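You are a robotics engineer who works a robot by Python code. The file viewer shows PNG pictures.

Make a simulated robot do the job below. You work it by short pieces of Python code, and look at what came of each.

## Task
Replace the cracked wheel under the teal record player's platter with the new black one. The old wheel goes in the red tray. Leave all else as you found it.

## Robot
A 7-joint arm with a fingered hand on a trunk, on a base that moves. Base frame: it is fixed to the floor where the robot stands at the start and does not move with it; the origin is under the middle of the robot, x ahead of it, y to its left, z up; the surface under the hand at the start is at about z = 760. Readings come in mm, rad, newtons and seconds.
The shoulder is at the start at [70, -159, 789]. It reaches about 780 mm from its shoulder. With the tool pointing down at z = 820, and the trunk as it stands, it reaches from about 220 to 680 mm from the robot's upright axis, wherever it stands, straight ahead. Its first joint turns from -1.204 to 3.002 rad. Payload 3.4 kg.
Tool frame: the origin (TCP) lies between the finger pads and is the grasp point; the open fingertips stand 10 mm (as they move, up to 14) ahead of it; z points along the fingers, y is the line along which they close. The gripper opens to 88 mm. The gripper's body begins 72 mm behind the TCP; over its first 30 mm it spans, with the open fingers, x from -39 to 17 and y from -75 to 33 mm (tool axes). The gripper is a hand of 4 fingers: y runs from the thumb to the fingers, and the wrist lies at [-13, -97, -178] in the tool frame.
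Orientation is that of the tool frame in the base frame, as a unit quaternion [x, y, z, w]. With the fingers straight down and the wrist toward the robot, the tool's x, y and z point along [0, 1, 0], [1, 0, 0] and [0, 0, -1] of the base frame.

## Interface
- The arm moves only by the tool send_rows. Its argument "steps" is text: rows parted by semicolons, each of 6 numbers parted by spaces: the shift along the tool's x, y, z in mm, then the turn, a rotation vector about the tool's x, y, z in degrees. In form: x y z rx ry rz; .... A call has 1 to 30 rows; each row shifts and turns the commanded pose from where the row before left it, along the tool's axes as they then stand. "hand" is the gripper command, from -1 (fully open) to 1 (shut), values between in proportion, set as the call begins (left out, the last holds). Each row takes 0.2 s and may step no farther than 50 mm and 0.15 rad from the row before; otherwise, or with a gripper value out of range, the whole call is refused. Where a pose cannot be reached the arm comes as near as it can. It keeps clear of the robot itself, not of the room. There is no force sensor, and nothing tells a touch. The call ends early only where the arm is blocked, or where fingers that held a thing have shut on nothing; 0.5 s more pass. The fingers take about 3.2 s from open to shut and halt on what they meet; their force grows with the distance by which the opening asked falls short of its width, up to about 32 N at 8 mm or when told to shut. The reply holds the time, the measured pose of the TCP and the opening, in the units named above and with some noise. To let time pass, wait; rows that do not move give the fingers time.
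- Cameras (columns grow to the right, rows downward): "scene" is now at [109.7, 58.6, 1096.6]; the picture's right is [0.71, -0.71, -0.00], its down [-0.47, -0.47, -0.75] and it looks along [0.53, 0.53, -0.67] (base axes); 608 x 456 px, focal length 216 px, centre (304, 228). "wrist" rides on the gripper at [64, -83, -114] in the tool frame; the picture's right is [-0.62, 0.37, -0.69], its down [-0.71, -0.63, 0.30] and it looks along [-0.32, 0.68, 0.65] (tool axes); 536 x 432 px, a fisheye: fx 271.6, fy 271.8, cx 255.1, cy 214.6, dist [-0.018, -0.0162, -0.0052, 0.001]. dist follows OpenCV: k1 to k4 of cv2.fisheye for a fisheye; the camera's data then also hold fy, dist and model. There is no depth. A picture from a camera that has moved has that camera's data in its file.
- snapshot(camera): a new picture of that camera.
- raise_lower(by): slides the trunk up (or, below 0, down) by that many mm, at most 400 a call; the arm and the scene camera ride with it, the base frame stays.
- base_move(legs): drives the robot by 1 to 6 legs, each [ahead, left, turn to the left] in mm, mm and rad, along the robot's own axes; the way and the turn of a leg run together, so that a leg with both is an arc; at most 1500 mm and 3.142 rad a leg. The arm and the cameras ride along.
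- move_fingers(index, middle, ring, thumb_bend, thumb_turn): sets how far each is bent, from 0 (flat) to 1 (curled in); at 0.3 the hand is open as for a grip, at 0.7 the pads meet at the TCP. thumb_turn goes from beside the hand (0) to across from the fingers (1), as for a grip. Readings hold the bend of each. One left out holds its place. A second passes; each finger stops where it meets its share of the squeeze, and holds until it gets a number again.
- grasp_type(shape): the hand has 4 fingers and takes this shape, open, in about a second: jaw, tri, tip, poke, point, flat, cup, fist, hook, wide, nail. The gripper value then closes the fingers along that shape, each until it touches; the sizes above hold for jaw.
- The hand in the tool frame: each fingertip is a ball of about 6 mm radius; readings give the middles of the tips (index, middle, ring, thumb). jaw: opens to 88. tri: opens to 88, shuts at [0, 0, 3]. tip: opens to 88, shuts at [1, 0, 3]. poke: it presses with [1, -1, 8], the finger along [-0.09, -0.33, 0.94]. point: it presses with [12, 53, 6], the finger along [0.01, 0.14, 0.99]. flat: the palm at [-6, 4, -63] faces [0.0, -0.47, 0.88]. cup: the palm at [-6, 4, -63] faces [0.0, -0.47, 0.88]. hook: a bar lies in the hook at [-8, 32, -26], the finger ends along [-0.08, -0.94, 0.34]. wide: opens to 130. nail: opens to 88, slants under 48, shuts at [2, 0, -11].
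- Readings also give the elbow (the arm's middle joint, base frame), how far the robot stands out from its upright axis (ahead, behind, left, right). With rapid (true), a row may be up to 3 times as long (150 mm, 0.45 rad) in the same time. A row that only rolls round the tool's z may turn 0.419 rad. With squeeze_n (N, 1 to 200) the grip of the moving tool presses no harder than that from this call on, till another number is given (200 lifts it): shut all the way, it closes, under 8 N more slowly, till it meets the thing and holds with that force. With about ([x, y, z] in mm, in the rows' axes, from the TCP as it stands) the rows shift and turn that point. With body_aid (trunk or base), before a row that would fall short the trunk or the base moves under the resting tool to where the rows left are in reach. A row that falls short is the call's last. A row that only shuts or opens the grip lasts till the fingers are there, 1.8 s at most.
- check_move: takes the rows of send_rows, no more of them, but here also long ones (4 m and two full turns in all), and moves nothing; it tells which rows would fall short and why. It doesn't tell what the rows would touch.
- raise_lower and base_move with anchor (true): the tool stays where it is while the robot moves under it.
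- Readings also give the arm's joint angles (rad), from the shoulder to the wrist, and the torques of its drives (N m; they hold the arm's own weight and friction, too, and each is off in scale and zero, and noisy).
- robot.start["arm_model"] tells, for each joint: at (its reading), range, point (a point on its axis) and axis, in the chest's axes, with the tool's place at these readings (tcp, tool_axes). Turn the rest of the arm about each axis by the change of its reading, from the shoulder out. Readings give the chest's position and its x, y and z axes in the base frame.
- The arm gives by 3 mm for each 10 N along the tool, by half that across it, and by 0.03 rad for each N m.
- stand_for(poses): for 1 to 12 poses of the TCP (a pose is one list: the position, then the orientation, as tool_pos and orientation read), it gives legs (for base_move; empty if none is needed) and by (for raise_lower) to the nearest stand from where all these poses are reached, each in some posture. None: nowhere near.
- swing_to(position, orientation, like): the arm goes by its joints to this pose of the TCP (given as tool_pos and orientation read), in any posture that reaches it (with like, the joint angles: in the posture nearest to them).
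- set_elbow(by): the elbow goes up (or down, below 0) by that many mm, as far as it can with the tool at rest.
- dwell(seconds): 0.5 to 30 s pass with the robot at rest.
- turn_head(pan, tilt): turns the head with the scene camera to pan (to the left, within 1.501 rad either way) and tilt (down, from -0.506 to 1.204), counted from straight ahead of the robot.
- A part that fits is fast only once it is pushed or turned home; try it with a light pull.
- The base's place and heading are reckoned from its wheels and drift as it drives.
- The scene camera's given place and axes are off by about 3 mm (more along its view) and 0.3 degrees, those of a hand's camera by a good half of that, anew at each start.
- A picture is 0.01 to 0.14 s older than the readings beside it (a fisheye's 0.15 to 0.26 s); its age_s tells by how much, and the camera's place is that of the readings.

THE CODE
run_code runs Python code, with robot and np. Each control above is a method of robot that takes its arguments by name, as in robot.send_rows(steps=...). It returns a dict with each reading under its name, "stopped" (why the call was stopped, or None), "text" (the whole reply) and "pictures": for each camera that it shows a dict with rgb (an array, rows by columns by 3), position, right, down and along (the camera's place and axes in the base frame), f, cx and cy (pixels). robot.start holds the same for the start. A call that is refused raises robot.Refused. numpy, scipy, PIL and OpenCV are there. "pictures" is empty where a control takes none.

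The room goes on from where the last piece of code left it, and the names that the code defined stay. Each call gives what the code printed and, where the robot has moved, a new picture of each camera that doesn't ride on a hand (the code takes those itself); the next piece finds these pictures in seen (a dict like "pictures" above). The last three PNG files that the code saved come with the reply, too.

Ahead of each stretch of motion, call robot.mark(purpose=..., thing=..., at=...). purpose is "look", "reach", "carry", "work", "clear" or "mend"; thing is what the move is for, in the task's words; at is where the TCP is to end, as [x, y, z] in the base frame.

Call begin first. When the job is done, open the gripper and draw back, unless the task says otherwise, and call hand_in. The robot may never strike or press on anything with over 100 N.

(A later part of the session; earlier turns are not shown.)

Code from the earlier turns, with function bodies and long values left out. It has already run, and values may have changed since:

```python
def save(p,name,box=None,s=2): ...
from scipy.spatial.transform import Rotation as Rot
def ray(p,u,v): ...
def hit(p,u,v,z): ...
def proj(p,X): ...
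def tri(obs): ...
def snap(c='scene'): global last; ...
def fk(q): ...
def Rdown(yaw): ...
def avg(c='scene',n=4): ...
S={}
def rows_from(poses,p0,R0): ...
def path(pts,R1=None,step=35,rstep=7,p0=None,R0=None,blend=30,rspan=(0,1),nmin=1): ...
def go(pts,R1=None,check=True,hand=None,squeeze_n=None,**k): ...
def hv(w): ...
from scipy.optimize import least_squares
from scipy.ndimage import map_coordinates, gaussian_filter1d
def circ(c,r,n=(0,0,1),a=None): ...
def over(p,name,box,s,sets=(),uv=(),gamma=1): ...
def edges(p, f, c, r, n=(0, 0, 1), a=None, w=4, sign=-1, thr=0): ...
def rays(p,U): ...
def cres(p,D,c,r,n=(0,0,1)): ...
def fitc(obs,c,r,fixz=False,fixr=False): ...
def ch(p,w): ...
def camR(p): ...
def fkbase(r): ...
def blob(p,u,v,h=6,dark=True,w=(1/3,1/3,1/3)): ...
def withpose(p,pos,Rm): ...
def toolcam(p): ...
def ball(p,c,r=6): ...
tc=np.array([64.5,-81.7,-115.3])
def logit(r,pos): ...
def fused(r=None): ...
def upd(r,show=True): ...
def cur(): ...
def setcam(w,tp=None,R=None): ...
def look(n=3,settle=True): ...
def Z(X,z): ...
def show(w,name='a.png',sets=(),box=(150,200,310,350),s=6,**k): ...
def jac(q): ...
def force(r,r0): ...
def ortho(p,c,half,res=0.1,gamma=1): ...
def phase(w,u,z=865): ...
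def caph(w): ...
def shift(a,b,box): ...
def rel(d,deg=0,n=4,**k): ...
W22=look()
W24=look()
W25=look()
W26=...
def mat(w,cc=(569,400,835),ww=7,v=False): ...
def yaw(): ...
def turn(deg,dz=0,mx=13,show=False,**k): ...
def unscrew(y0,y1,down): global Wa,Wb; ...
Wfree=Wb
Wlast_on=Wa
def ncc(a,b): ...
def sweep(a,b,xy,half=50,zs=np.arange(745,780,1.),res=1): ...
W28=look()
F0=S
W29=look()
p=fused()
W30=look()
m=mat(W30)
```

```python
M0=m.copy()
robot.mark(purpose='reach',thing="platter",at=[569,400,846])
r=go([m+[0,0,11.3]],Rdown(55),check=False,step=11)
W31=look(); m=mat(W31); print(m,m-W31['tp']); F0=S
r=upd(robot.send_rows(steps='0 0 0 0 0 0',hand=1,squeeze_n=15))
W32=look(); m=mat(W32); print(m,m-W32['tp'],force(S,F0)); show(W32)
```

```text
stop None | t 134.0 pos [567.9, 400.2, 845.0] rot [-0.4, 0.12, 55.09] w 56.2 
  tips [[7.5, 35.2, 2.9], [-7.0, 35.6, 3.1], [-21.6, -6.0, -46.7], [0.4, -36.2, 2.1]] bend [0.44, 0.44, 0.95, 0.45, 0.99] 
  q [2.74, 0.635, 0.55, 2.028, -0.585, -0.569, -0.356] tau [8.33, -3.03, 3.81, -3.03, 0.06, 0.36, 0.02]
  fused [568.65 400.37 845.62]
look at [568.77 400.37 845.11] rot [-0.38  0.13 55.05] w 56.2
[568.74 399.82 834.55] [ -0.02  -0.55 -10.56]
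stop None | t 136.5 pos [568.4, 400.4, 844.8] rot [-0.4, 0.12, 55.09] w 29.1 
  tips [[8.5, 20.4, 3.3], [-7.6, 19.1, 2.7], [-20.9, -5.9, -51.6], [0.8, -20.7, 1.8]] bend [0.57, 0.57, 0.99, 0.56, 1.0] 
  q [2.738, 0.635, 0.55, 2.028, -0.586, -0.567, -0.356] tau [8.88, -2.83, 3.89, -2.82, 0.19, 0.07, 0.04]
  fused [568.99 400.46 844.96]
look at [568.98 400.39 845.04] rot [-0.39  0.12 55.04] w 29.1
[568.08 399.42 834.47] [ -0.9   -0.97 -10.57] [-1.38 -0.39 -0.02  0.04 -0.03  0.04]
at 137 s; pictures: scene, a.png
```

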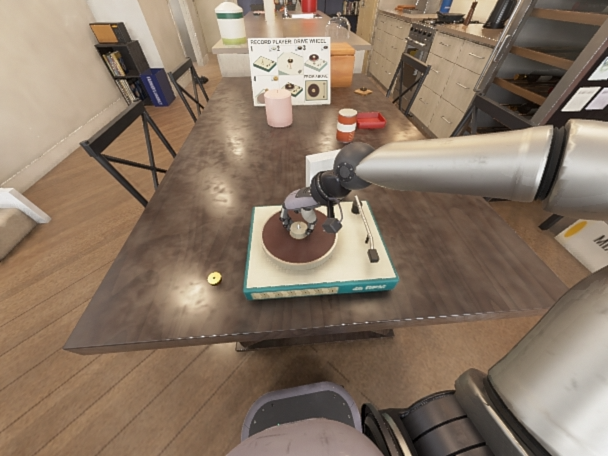

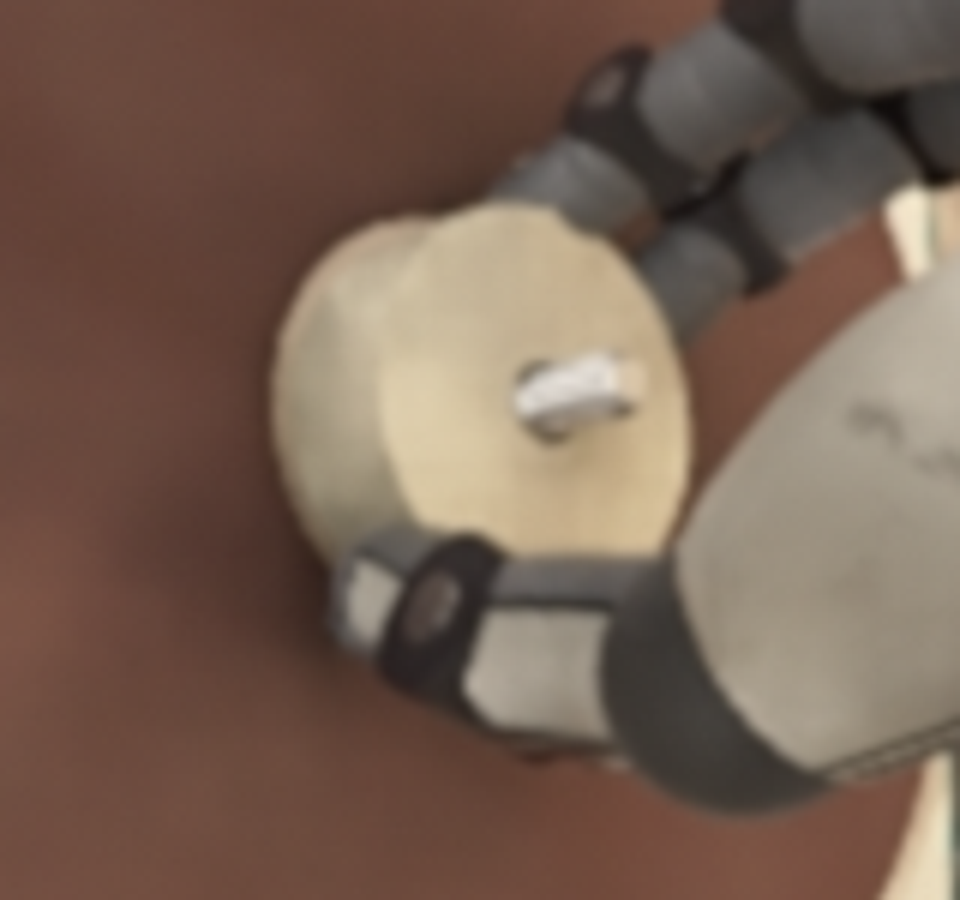

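```python
def mat5(w,cc):
    cc=np.array(cc,float); n=np.array([0,0,1.])
    for it in range(3):
        U=edges(w,ch(w,[0,1,0]),cc,84.1,n,w=8 if it==0 else 4,sign=1,thr=18); D=rays(w,U)
        s=least_squares(lambda x:cres(w,D,x[:3],84.1,(x[3],x[4],1)),[*cc,n[0],n[1]],loss='cauchy',f_scale=0.3); cc=s.x[:3]; n=np.array([s.x[3],s.x[4],1])
    print('platter',cc,'rel tcp',cc-w['tp'],'lean deg',np.degrees(n[:2]),'res',round(np.median(np.abs(s.fun)),2),len(U)); return cc,n
robot.mark(purpose='carry',thing="platter",at=[569,400,915])
mat5(W32,m)
r=rel((0,0,14),n=6)
W33=look(); mat5(W33,W33['tp']+[-1,-1,-11]); print(force(S,F0),S['fingertips']); show(W33)
```

```text
platter [568.09 399.38 834.5 ] rel tcp [ -0.89  -1.01 -10.54] lean deg [ 0.07 -0.04] res 0.09 58
stop None | t 138.6 pos [568.9, 400.7, 858.8] rot [-0.4, 0.12, 55.09] w 28.7 
  tips [[8.5, 20.4, 3.3], [-7.6, 19.1, 2.7], [-21.0, -3.8, -55.3], [0.8, -20.7, 1.8]] bend [0.57, 0.57, 1.0, 0.56, 1.0] 
  q [2.758, 0.637, 0.567, 2.007, -0.567, -0.609, -0.356] tau [10.78, -1.65, 5.15, -4.55, 0.39, 0.46, 0.11]
  fused [568.98 400.86 859.17]
look at [568.96 400.83 859.16] rot [-0.39  0.07 55.09] w 28.7
platter [567.91 399.83 848.11] rel tcp [ -1.05  -1.   -11.05] lean deg [ 0.01 -0.13] res 0.09 58
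[-0.12  0.3   3.18  0.05  0.   -0.  ] [[8.5, 20.4, 3.3], [-7.6, 19.1, 2.7], [-21.0, -3.8, -55.3], [0.8, -20.7, 1.8]]
at 139 s; pictures: scene, a.png
```

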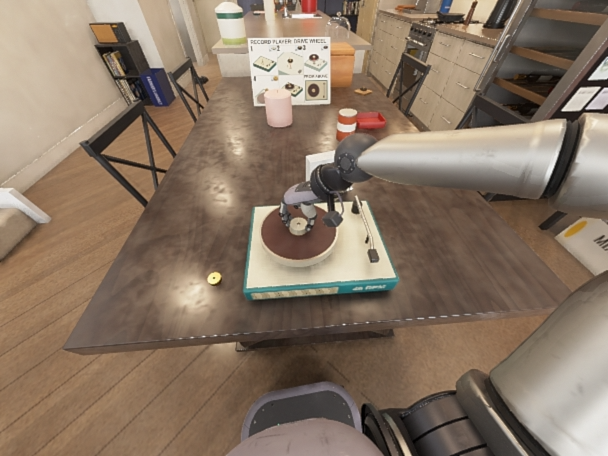

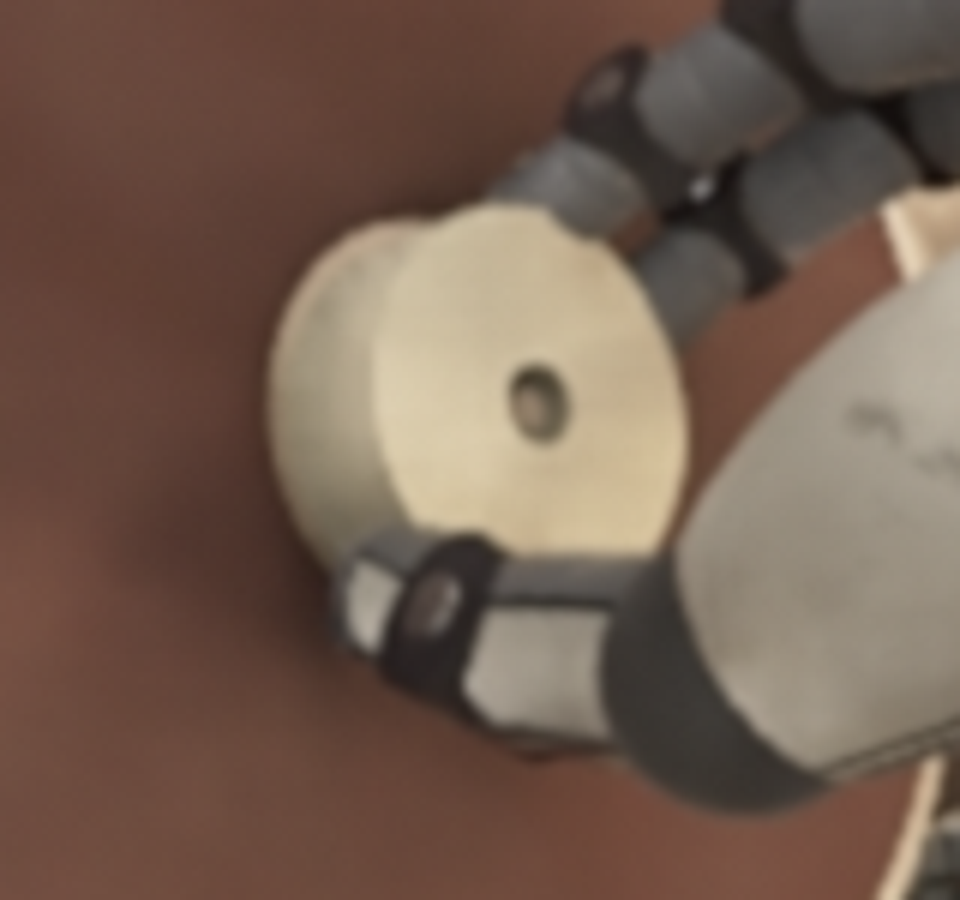

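```python
r=rel((0,0,62),n=9)
W34=look(); mat5(W34,W34['tp']+[-1,-1,-11]); print(force(S,F0),S['fingertips']); save(W34,'a.png')
P34=avg(); over(P34,'b.png',(240,170,370,290),8)
```

```text
stop None | t 141.4 pos [571.1, 400.3, 921.2] rot [-0.4, 0.12, 55.09] w 28.4 
  tips [[8.5, 20.4, 3.3], [-7.6, 19.1, 2.7], [-21.0, -3.8, -55.3], [0.8, -20.7, 1.8]] bend [0.57, 0.57, 1.0, 0.56, 1.0] 
  q [2.82, 0.634, 0.635, 1.881, -0.49, -0.796, -0.367] tau [10.42, -2.51, 5.02, -4.94, 0.35, 0.48, 0.02]
  fused [570.11 399.14 920.57]
look at [569.81 399.49 921.78] rot [-0.38  0.12 55.06] w 28.0
platter [568.23 398.67 910.52] rel tcp [ -1.58  -0.82 -11.26] lean deg [ 0.92 -0.37] res 0.1 59
[ 0.79 -0.09  2.97  0.07  0.05  0.04] [[8.5, 20.4, 3.3], [-7.0, 20.2, 2.7], [-21.1, -3.0, -55.3], [-0.2, -21.8, 2.4]]
at 142 s; pictures: scene, a.png, b.png
```

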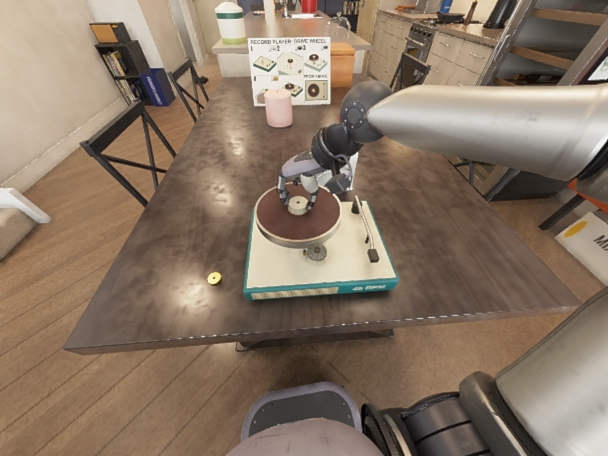

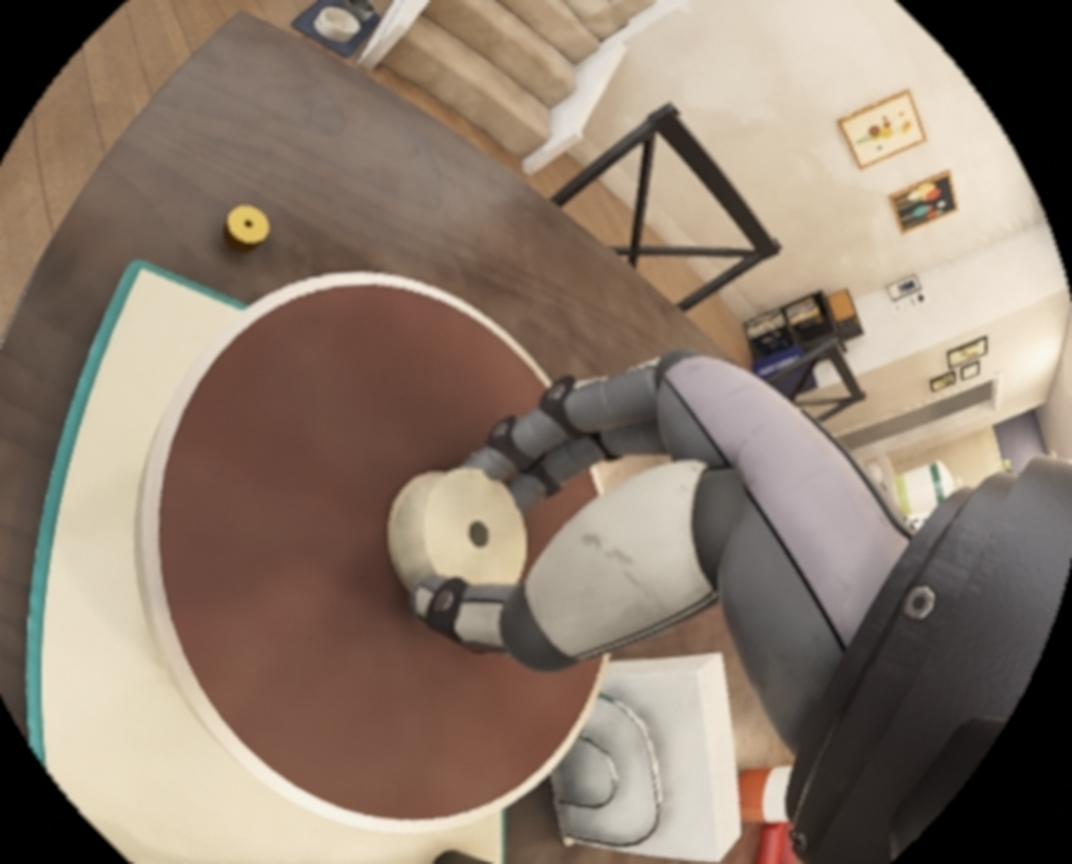

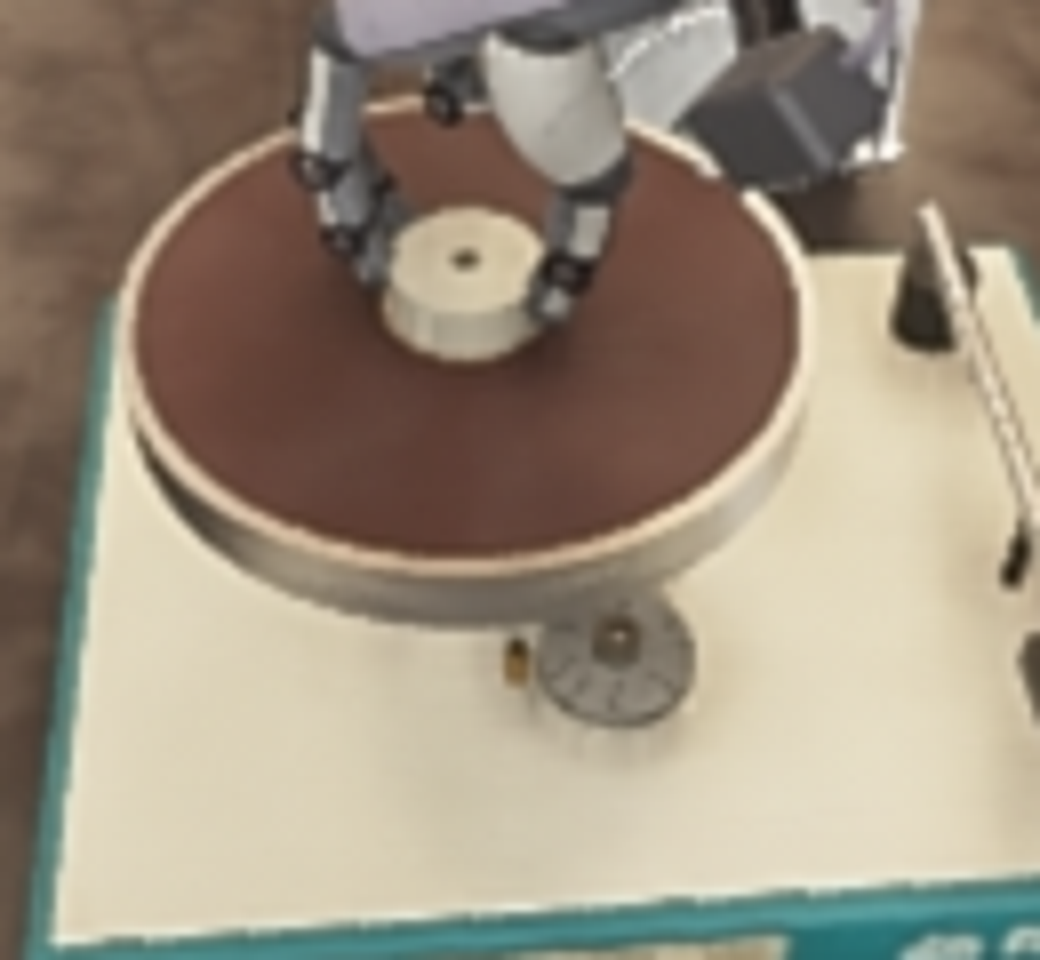

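```python
cs,_,e,n=fitc([(P34,edges(P34,ch(P34,[0,1,0]),np.array([571,402,905.]),84.1,w=4,sign=1,thr=15))],np.array([571,402,905.]),84.1,fixr=True); print(cs,e,n)
for dz in (18,20,22,24): print(dz,(proj(P34,circ(cs-[0,0,dz],88))[:,1].max()-170)*8)
robot.mark(purpose='carry',thing="platter",at=[550,50,793])
r=go([(560,200,925),(550,50,900),(550,50,808)],Rdown(30),blend=45,step=28)
W35=look(); mat5(W35,W35['tp']+[-1,-1,-11]); F0=S; save(W35,'a.png')
```

```text
[572.36 401.94 900.43] 0.29 66
18 621.4891949596304
20 626.5873771578772
22 631.6474588335423
24 636.6698655046666
check: every row is in reach
fingertips at the last pose, as now bent (base frame): [[561.0, 68.0, 805.0], [569.0, 55.0, 805.0], [556.0, 31.0, 863.0], [529.0, 40.0, 806.0]]
stop None | t 146.6 pos [547.6, 51.9, 808.3] rot [0.36, 0.07, 30.1] w 27.1 
  tips [[6.6, 20.5, 3.8], [-6.9, 20.1, 3.3], [-21.1, -3.0, -55.3], [1.2, -22.2, 1.6]] bend [0.57, 0.57, 1.0, 0.56, 1.0] 
  q [2.597, 1.714, 0.902, 1.712, -1.347, -1.365, -0.475] tau [6.95, -10.7, 6.86, 0.23, 0.53, 0.5, -0.01]
  fused [547.42  51.7  808.15]
look at [547.28  50.87 808.89] rot [ 0.32  0.1  30.2 ] w 27.1
platter [545.27  51.11 797.72] rel tcp [ -2.     0.24 -11.17] lean deg [ 1.11 -1.43] res 0.11 58
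at 147 s; pictures: scene, a.png
```

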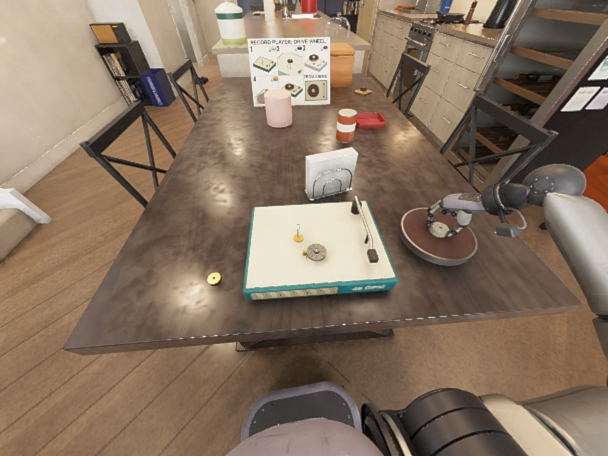

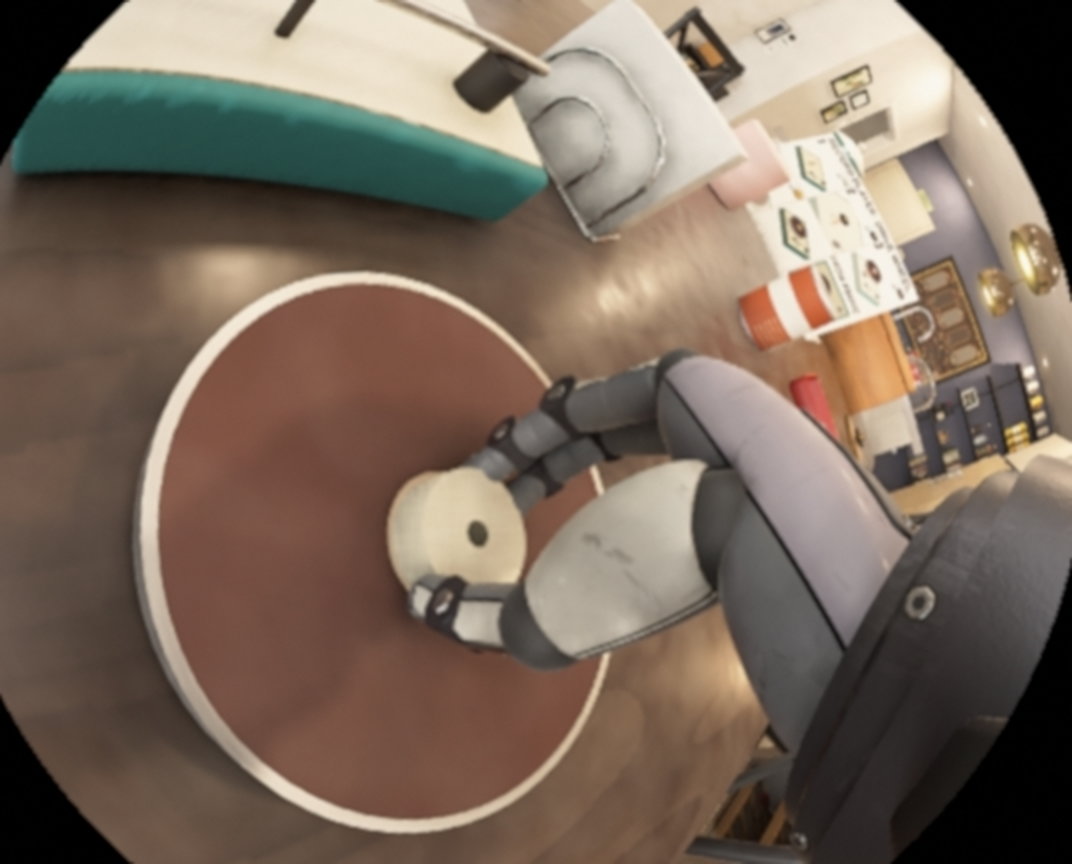

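```python
def rel(d,deg=0,n=4,show=False,**k):
    p0,R0=cur(); t=np.linspace(0,1,n+1)[1:]; s=0.5*t+0.5*(3*t*t-2*t**3)
    r=upd(robot.send_rows(steps=rows_from([(p0+np.array(d)*x,Rot.from_euler('z',deg*x,degrees=True)*R0) for x in s],p0,R0),**k),show)
    if r['stopped']: print('STOPPED',r['stopped'])
    return r
P35=avg()
rel((0,0,-16),n=7); f=force(S,F0); print(fused(),f)
if f[2]>-4: rel((0,0,-2.5),n=2); f=force(S,F0); print(fused(),f)
W36=look(); mat5(W36,W36['tp']+[-1,-1,-11]); print(force(S,F0))
over(P35,'b.png',(280,215,340,270),16)
```

```text
[547.57  50.39 793.46] [ 0.25  0.14 -1.36 -0.   -0.11 -0.02]
[547.93  50.25 792.69] [ 0.59 -1.24 -4.07  0.16 -0.12  0.03]
look at [547.98  50.06 792.82] rot [ 0.25 -0.02 30.19] w 27.1
platter [546.11  50.19 782.02] rel tcp [ -1.87   0.14 -10.79] lean deg [ 0.14 -0.11] res 0.1 58
[-0.41 -2.1  -4.4   0.1  -0.05  0.02]
at 150 s; pictures: scene, b.png
```

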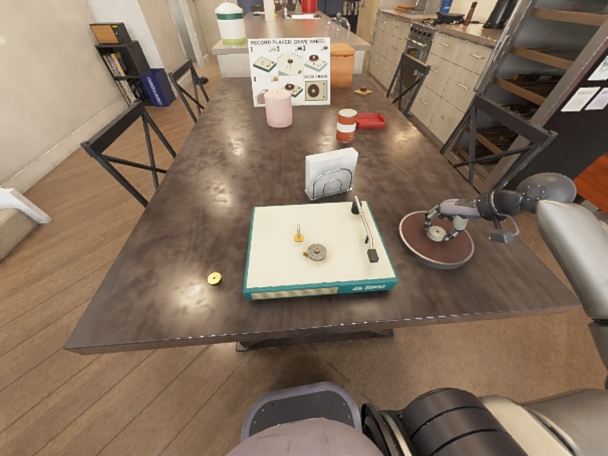

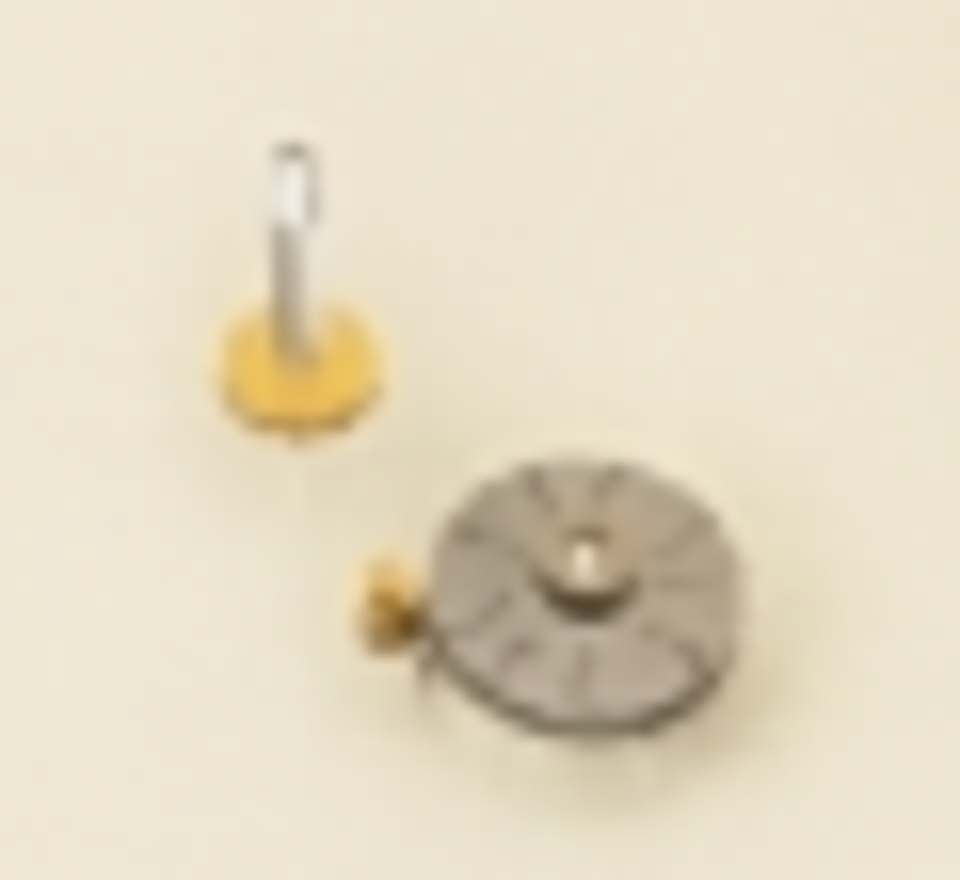

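```python
PLAT=fused().copy()
col=hit(P35,280+302/16,215+368/16,799); wh=hit(P35,280+587/16,215+590/16,804); ms=hit(P35,280+386/16,215+628/16,796)
off=np.array([568.7,399.8,0])-Z(col,0); print(col,wh+off,ms+off, np.linalg.norm(hit(P35,280+432/16,215+590/16,804)-hit(P35,280+745/16,215+590/16,804)))
WH=Z(wh+off,815)
robot.mark(purpose='clear',thing="platter",at=[548,50,795])
upd(robot.send_rows(steps='0 0 -0.5 0 0 0; 0 0 -0.5 0 0 0; 0 0 -1 0 0 0',hand=hv(60)),False); print(S['width'])
robot.mark(purpose='reach',thing="cracked wheel",at=[float(WH[0]),float(WH[1]),855])
p=fused()
r=go([(p[0],p[1],900),(WH[0],WH[1]-20,915),(WH[0],WH[1],880),(WH[0],WH[1],858)],Rdown(0),blend=45)
W37=look(); save(W37,'a.png'); over(W37,'b.png',(140,200,290,330),7)
```

```text
[574.51 401.79 799.  ] [518.69 365.93 804.  ] [522.1 394.2 796. ] 44.2891617451009
60.3
check: every row is in reach
fingertips at the last pose, as now bent (base frame): [[556.0, 375.0, 854.0], [555.0, 360.0, 854.0], [514.0, 346.0, 904.0], [483.0, 367.0, 854.0]]
stop None | t 155.7 pos [521.7, 367.5, 857.0] rot [-0.16, 0.16, -0.16] w 60.4 
  tips [[8.4, 36.5, 3.3], [-7.0, 35.3, 3.1], [-21.0, -5.5, -46.6], [0.2, -37.1, 2.7]] bend [0.43, 0.43, 0.95, 0.42, 0.99] 
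  q [2.538, 0.916, 1.082, 2.354, -1.59, -1.274, 1.391] tau [6.96, -3.41, 3.7, -2.55, -0.42, 0.01, 0.05]
  fused [521.4  367.16 856.79]
look at [521.52 367.14 857.05] rot [-0.16  0.17 -0.17] w 60.4
at 156 s; pictures: scene, a.png, b.png
```

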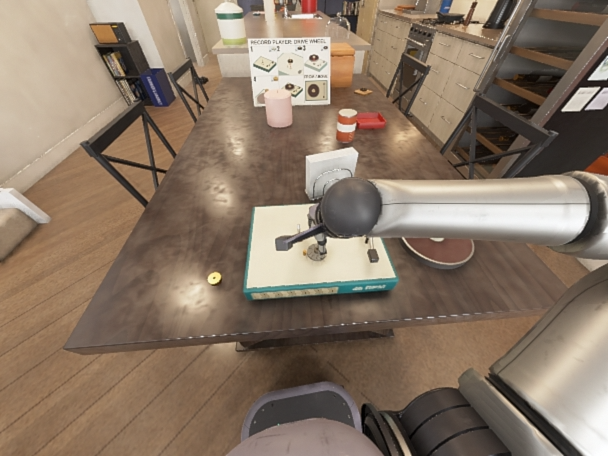

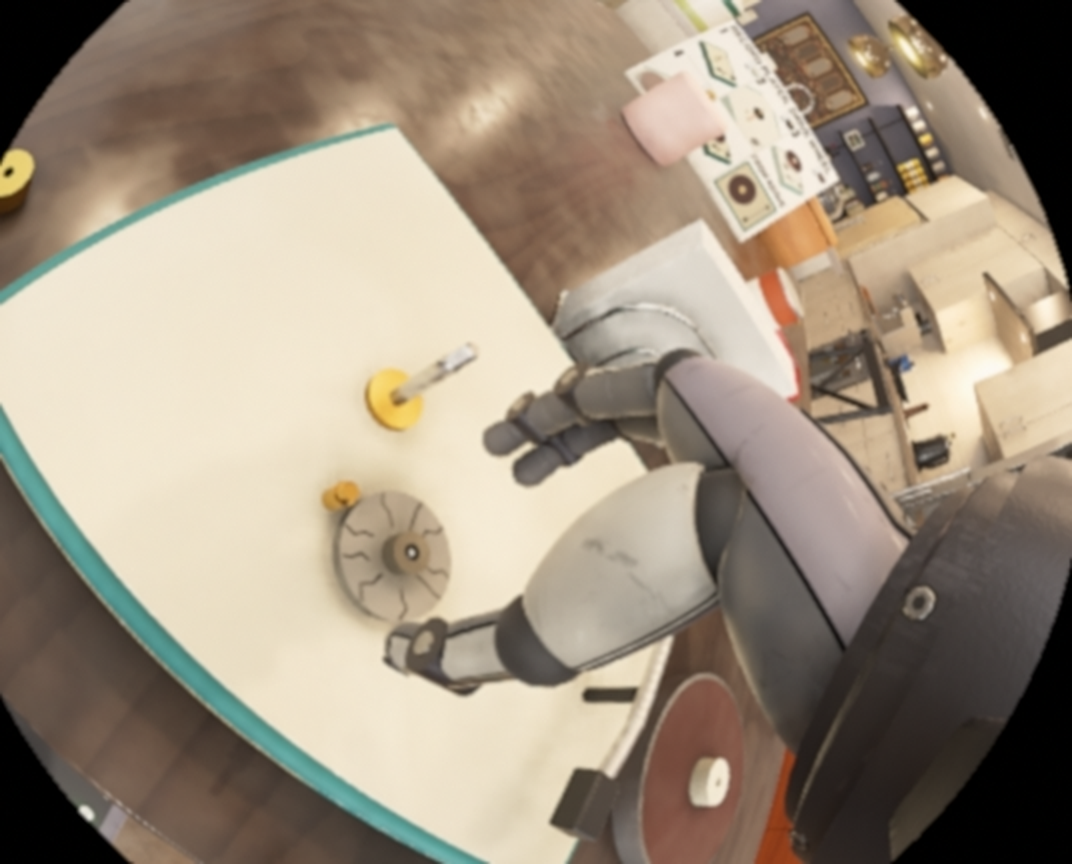

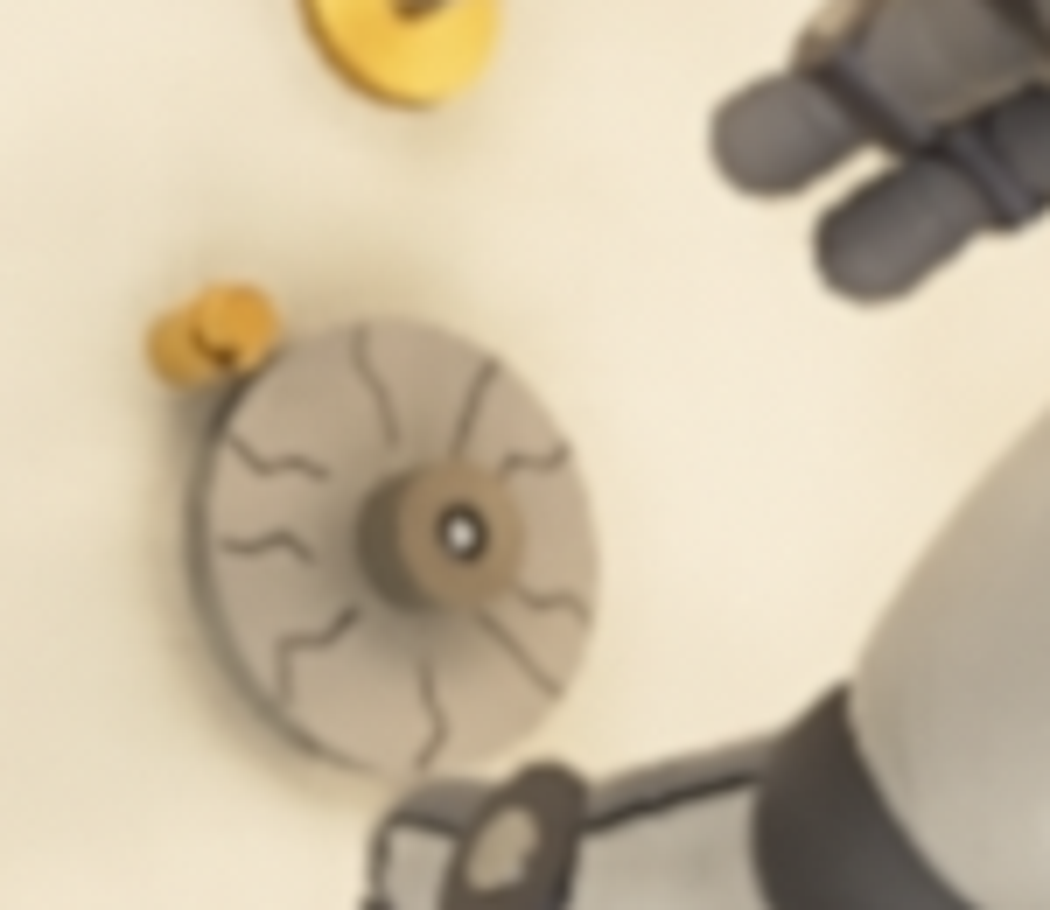

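```python
def corners(D):
    cx,cy,z,a,hx,hy=D; R=Rot.from_euler('z',a,degrees=True)
    return np.array([cx,cy,z])+R.apply([[hx,hy,0],[hx,-hy,0],[-hx,-hy,0],[-hx,hy,0]])
def deck_edges(p,D,w=6,N=40):
    C=corners(D); rgb=p['rgb'].astype(float); f=rgb[...,0]; out=[]; cen=proj(p,C.mean(0))[0]
    for k in range(4):
        a,b=C[k],C[(k+1)%4]; o=np.cross(b-a,[0,0,-1.]); o/=np.linalg.norm(o)
        if o@(a-C.mean(0))<0: o=-o
        for t in np.linspace(.03,.97,N):
            X=a+t*(b-a); u,u2,u3=proj(p,[X,X+(b-a)*.002,X+o]); tt=(u2-u)/np.linalg.norm(u2-u); nn=np.array([tt[1],-tt[0]])
            if nn@(u3-u)<0: nn=-nn
            s=np.arange(-w-3,w+3.01,.1); pts=u+np.outer(s,nn)
            if pts.min()<2 or pts[:,0].max()>f.shape[1]-2 or pts[:,1].max()>f.shape[0]-2: continue
            if p.get('model')=='fisheye' and np.hypot(*(u-[255,215]))>290: continue
            val=np.array([map_coordinates(rgb[...,c_],[pts[:,1]-.5,pts[:,0]-.5],order=1) for c_ in range(3)])
            g=-gaussian_filter1d(val[0],6,order=1,mode='nearest')*10; i=30+np.argmax(g[30:-30])
            if g[i]<18 or i in(30,len(s)-31): continue
            if (val[1]-val[0])[i:i+30].max()<8 or val[0,i-28]<130 or not 0<val[0,i-28]-val[2,i-28]<75: continue
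            out.append((k,*pts[i]))
    return np.array(out)
def deck_res(p,E,Dr,D,dt=np.zeros(3),dr=np.zeros(3)):
    C=corners(D); o=np.array(p['position'])+dt; k=E[:,0].astype(int); n=np.cross(C[k]-o,C[(k+1)%4]-o); n/=np.linalg.norm(n,axis=1)[:,None]
    return (Rot.from_rotvec(np.radians(dr)).apply(Dr)*n).sum(1)*p['f']
DK=np.array([566,361,805,-4.8,119,153.])
Ws=[W30,W31,W33,W34,W37,W22,W25,W26,Wfree,Wlast_on,W24]
hasm=[1,1,0,0,0,1,1,1,1,1,1]
MU=[rays(w,edges(w,ch(w,[0,1,0]),mat(w),84.1,w=4,sign=1,thr=25)) if h else None for w,h in zip(Ws,hasm)]
x=np.r_[DK,568.8,399.8,834.6,np.zeros(6*len(Ws))]
for it in range(3):
    Es=[deck_edges(w,x[:6],w=9 if it==0 else 4) for w in Ws]; Dr=[rays(w,E[:,1:]) for w,E in zip(Ws,Es)]
    def F(x):
        o=[]
        for i,w in enumerate(Ws):
            dt,dr=x[9+6*i:12+6*i],x[12+6*i:15+6*i]
            o+=[deck_res(w,Es[i],Dr[i],x[:6],dt,dr)/.4,dt/1.0,dr/.15]
            if hasm[i]: o.append(cres(dict(position=w['position']+dt,f=w['f']),Rot.from_rotvec(np.radians(dr)).apply(MU[i]),x[6:9],84.1)/.4)
        return np.concatenate(o)
    s=least_squares(F,x,loss='soft_l1'); x=s.x; print(x[:9],np.median(np.abs(s.fun))*.4,[np.bincount(E[:,0].astype(int),minlength=4).tolist() for E in Es])
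print(x[9:].reshape(-1,6))
DK=x[:6].copy(); MAT=x[6:9].copy()
over(W37,'a.png',(0,0,536,432),2,uv=[Es[4][:,1:]])
```

```text
[565.73 360.76 810.45  -4.81 117.38 152.22 569.11 400.3  834.8 ] 0.08505112010534933 [[8, 0, 27, 38], [0, 0, 19, 36], [2, 0, 21, 18], [2, 0, 30, 10], [0, 0, 26, 37], [17, 0, 26, 4], [3, 0, 22, 38], [7, 14, 20, 4], [11, 17, 19, 12], [33, 0, 12, 16], [38, 0, 18, 18]]
[565.72 360.71 810.41  -4.82 117.4  152.26 569.1  400.28 834.77] 0.08392842745160654 [[8, 0, 27, 38], [0, 0, 25, 36], [2, 0, 26, 19], [2, 0, 30, 10], [0, 0, 28, 37], [18, 0, 26, 5], [3, 0, 26, 37], [9, 15, 20, 5], [12, 18, 18, 12], [34, 0, 11, 18], [38, 0, 17, 20]]
[565.72 360.72 810.38  -4.82 117.41 152.27 569.11 400.29 834.76] 0.08499705292598987 [[8, 0, 27, 38], [0, 0, 25, 36], [2, 0, 26, 19], [2, 0, 30, 10], [0, 0, 28, 37], [17, 0, 26, 5], [3, 0, 26, 37], [9, 15, 20, 4], [12, 18, 18, 12], [34, 0, 11, 18], [38, 0, 17, 20]]
[[ 0.4   0.47  0.24  0.02  0.05  0.03]
 [ 0.49  0.35  0.35  0.04  0.07 -0.  ]
 [ 0.97  0.26  0.12  0.06  0.11 -0.02]
 [ 0.24  0.34 -0.05  0.06  0.01  0.01]
 [ 1.39 -0.6  -0.19 -0.06  0.18  0.11]
 [-0.06  1.43 -0.01 -0.02 -0.12 -0.07]
 [ 0.23  0.43  0.41 -0.03  0.06  0.02]
 [-1.6   0.06 -0.54  0.12  0.02  0.04]
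 [-2.48 -0.2  -0.21  0.13 -0.07  0.11]
 [-1.49 -2.95  0.56  0.1  -0.11 -0.09]
 [-0.12 -3.09 -0.78  0.32  0.15  0.02]]
at 156 s; pictures: a.png
```

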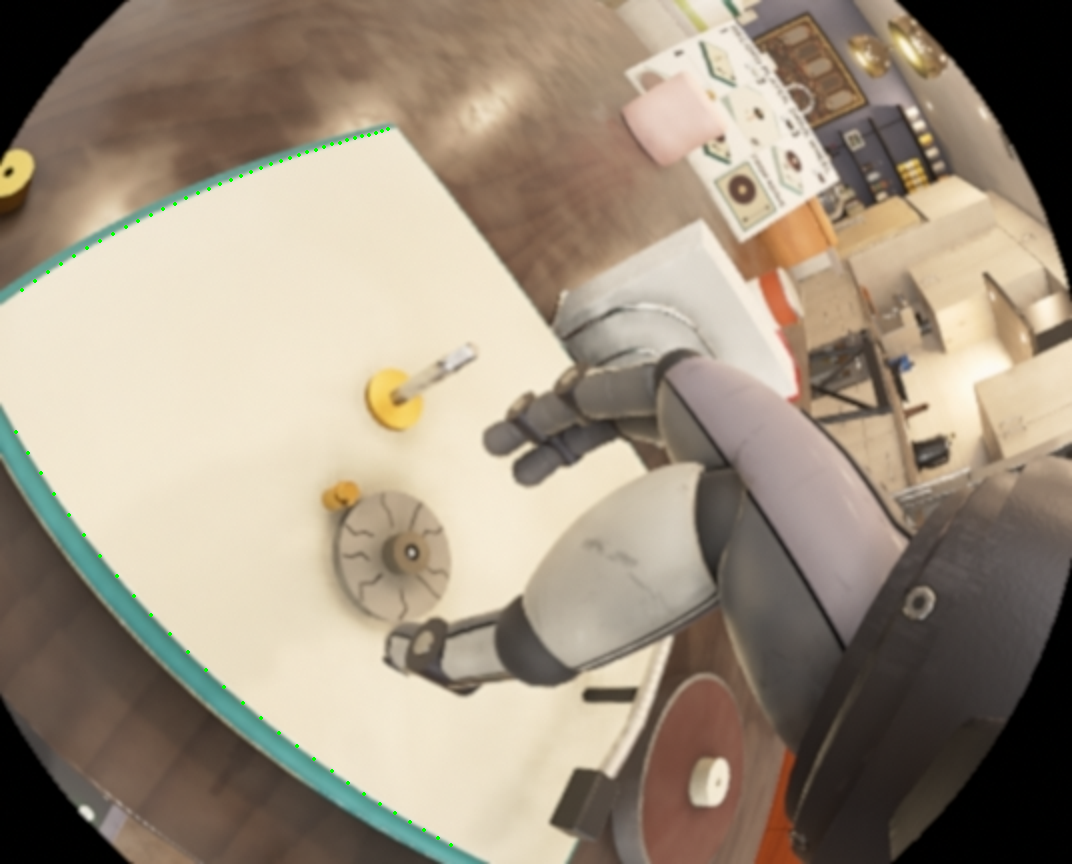

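```python
import inspect
def deck_edges(p,D,w=6,N=40,teal=True):
    C=corners(D); rgb=p['rgb'].astype(float); f=rgb[...,0]; out=[]
    for k in range(4):
        a,b=C[k],C[(k+1)%4]; o=np.cross(b-a,[0,0,-1.]); o/=np.linalg.norm(o)
        if o@(a-C.mean(0))<0: o=-o
        for t in np.linspace(.03,.97,N):
            X=a+t*(b-a); u,u2,u3=proj(p,[X,X+(b-a)*.002,X+o]); tt=(u2-u)/np.linalg.norm(u2-u); nn=np.array([tt[1],-tt[0]])
            if nn@(u3-u)<0: nn=-nn
            s=np.arange(-w-3,w+3.01,.1); pts=u+np.outer(s,nn)
            if pts.min()<2 or pts[:,0].max()>f.shape[1]-2 or pts[:,1].max()>f.shape[0]-2: continue
            if p.get('model')=='fisheye' and np.hypot(*(u-[255,215]))>290: continue
            val=np.array([map_coordinates(rgb[...,c_],[pts[:,1]-.5,pts[:,0]-.5],order=1) for c_ in range(3)])
            g=-gaussian_filter1d(val[0],6,order=1,mode='nearest')*10; i=30+np.argmax(g[30:-30])
            if g[i]<18 or i in(30,len(s)-31): continue
            if (teal and (val[1]-val[0])[i:i+30].max()<8) or val[0,i-28]<130 or not 0<val[0,i-28]-val[2,i-28]<75: continue
            out.append((k,*pts[i]))
    return np.array(out)
def loc(w,D=None,w0=8,sig=2.0,v=True,loose=True):
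    # returns picture whose pose is in the deck's (first-stand) frame
    D=DK if D is None else D; q=dict(w); x=np.zeros(6)
    for it in range(3):
        E=deck_edges(q,D,w=[w0,3,2][it],teal=(it<2 or not loose),N=60); Dr=rays(w,E[:,1:])
        s=least_squares(lambda x:np.r_[deck_res(w,E,Dr,D,x[:3],x[3:])/.3,x[:3]/sig,x[3:]/.1],x,loss='cauchy'); x=s.x
        q=dict(w); Rn=Rot.from_rotvec(np.radians(x[3:]))*w['R']; setcam(q,w['position']+x[:3]-Rn.apply(tc),Rn)
    q['dt']=q['tp']-w['tp']; q['E']=E
    if v: print('loc tp',q['tp'],'dt',q['dt'],'dr',x[3:],'res',round(np.median(np.abs(s.fun))*.3,2),np.bincount(E[:,0].astype(int),minlength=4))
    return q
L37=loc(W37)
cc=Z(MAT,812.5); U=edges(L37,ch(L37,[0,0,1]),cc,12,a=np.radians(np.linspace(-100,70,30)),w=4,sign=1,thr=10); print('collar',fitc([(L37,U)],cc,12,fixz=True))
for z in (816,818,820):
    cw=hit(L37,140+402/7,200+548/7,z); U=edges(L37,ch(L37,[.3,.4,.3]),cw,22,a=np.radians(np.linspace(-120,45,40)),w=4,sign=1,thr=8); print(fitc([(L37,U)],cw,22,fixz=True))
cw=fitc([(L37,U)],cw,22,fixr=True)[0]; print(cw)
over(L37,'a.png',(155,165,250,320),7,[circ(cw,22),circ(cw-[0,0,6],22),circ(cw,7),circ(cw+[0,0,9],7),circ(cc,12),circ(MAT+[0,0,22.3],3)])
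```

```text
loc tp [522.69 366.48 856.16] dt [ 1.17 -0.65 -0.88] dr [0.11 0.13 0.12] res 0.08 [40  3 43 56]
collar (array([570.78, 400.47, 812.5 ]), np.float64(11.973503368733846), 0.07, 24)
(array([521.29, 366.38, 816.  ]), np.float64(22.50640149735478), 0.12, 38)
(array([520.28, 367.23, 818.  ]), np.float64(22.21741158087425), 0.11, 38)
(array([519.25, 368.05, 820.  ]), np.float64(21.93274049759144), 0.12, 38)
[519.49 367.86 819.53]
at 156 s; pictures: a.png
```

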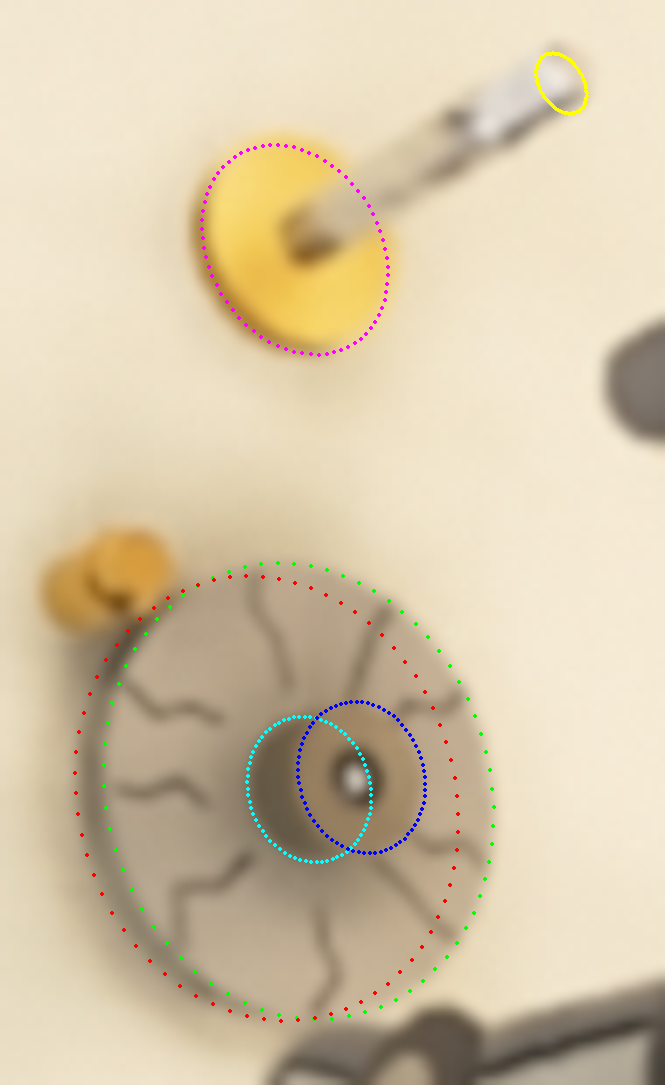

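```python
robot.mark(purpose='reach',thing="cracked wheel",at=[518,368,830])
r=go([np.array([519.5-0.8,367.9,831])-L37['dt']],Rdown(0),check=False,step=8,hand=hv(28))
W38=look(); L38=loc(W38); F0=S
cw=np.array([519.5,367.9,819.5])
ob=[(p,edges(p,ch(p,[.3,.4,.3]),cw,22,a=np.radians(np.linspace(-120,45,40)),w=4,sign=1,thr=8)) for p in (L37,L38)]
print(fitc(ob,cw,22)); print(fitc(ob[1:],cw,22,fixr=True))
u=proj(L38,cw+[0,0,8])[0]; u1=blob(L37,205.7,276.2,3,dark=False); u2=blob(L38,*u,4,dark=False); print(u1,u2,tri([(L37,*u1),(L38,*u2)]))
over(L38,'a.png',(170,205,290,330),8,[circ(cw,22),circ(cw-[0,0,6],22),circ(cw,7),circ(cw+[0,0,8],7)])
```

```text
stop None | t 157.7 pos [517.6, 366.8, 831.8] rot [-0.16, -0.32, -0.16] w 27.3 
  tips [[6.5, 20.0, 3.4], [-6.6, 19.9, 2.6], [-21.2, -5.7, -46.3], [0.3, -19.5, 2.6]] bend [0.57, 0.58, 0.95, 0.58, 1.0] 
  q [2.512, 0.918, 1.037, 2.417, -1.681, -1.243, 1.466] tau [7.06, -3.32, 3.75, -2.36, -0.43, 0.01, 0.06]
  fused [516.99 367.55 832.22]
look at [517.09 367.57 832.02] rot [-0.2  -0.29 -0.12] w 27.6
loc tp [518.29 367.25 831.42] dt [ 1.2  -0.32 -0.6 ] dr [0.09 0.17 0.15] res 0.09 [34 25 41 57]
(array([519.34, 367.93, 819.9 ]), np.float64(21.883998484233487), 0.13, 62)
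(array([519.84, 367.46, 819.11]), 22, 0.11, 24)
[205.93 276.38] [234.38 264.9 ] (array([517.82, 369.41, 830.61]), [array([-0.2, -0.3]), array([0.2, 0.4])])
at 158 s; pictures: scene, a.png
```

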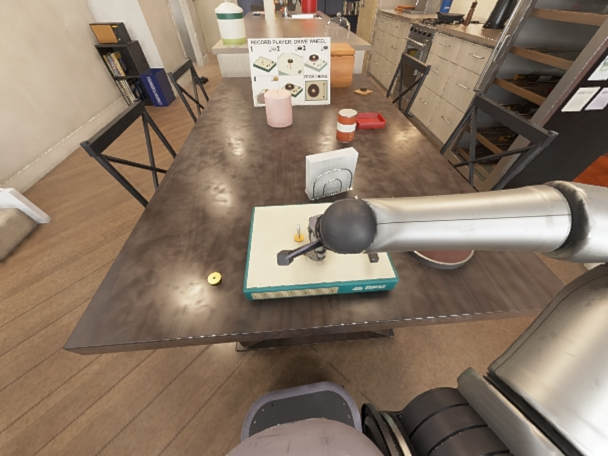

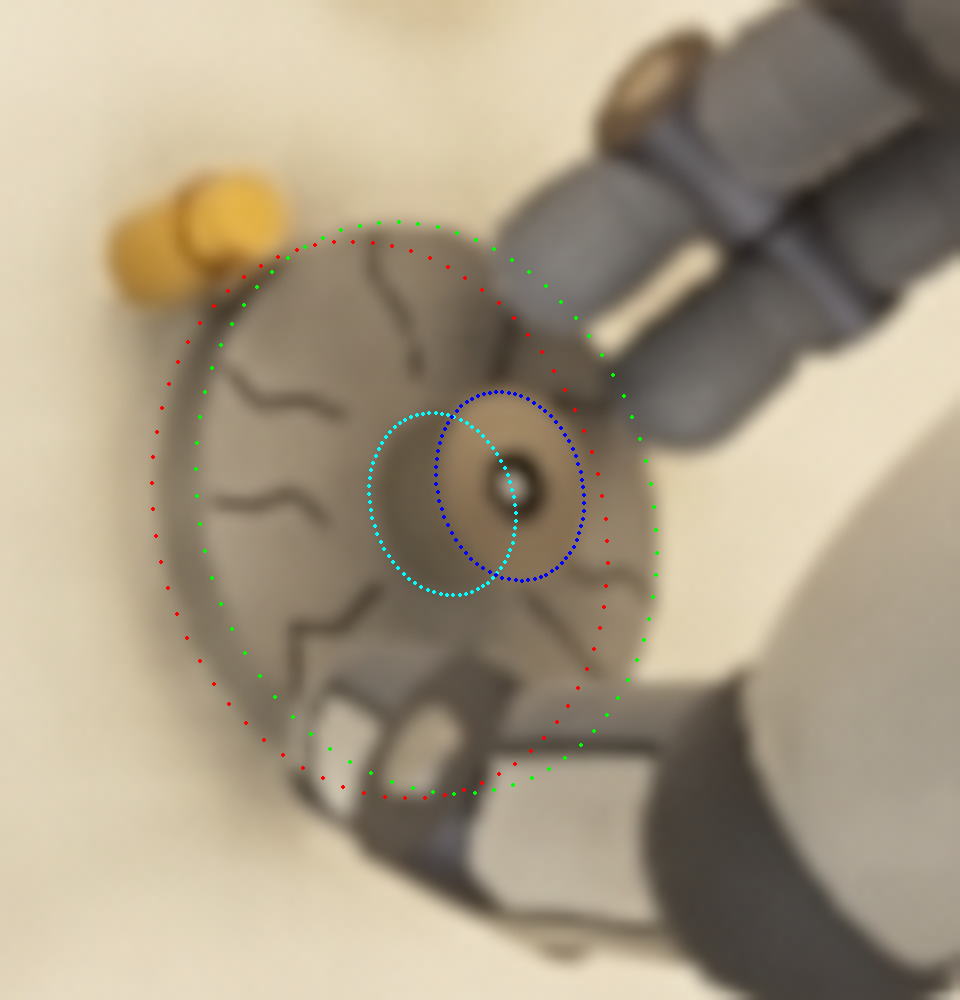

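```python
CW=np.array([519.5,367.8,819.6])
rel((0.3,0.55,-2.7),n=2); print(fused(),force(S,F0))
upd(robot.send_rows(steps='0 0 0 0 0 0',hand=1,squeeze_n=8))
W39=look(); L39=loc(W39); print(force(S,F0),S['fingertips'])
over(L39,'a.png',(170,205,290,330),8,[circ(CW,22),circ(CW+[0,0,8],7)])
```

```text
[517.65 368.41 829.24] [ 1.46  0.7  -2.46  0.   -0.08 -0.02]
stop None | t 160.7 pos [516.9, 368.4, 829.2] rot [-0.16, -0.32, -0.24] w 7.6 
  tips [[7.4, 10.7, 2.9], [-7.2, 10.5, 4.4], [-20.9, -6.0, -51.3], [1.4, -9.0, 1.5]] bend [0.67, 0.66, 0.98, 0.68, 1.0] 
  q [2.505, 0.913, 1.031, 2.417, -1.691, -1.239, 1.475] tau [7.48, -3.5, 4.27, -2.55, -0.31, 0.12, 0.04]
  fused [517.6  367.81 828.65]
look at [517.52 368.15 828.87] rot [-0.2  -0.33 -0.15] w 6.0
loc tp [518.96 368.05 828.89] dt [ 1.45 -0.11  0.02] dr [0.08 0.17 0.16] res 0.1 [33 28 40 57]
[-0.23  0.46 -0.04  0.   -0.03  0.05] [[8.5, 9.6, 3.5], [-7.1, 9.3, 4.1], [-21.7, -5.7, -53.4], [1.2, -9.3, 2.2]]
at 161 s; pictures: scene, a.png
```

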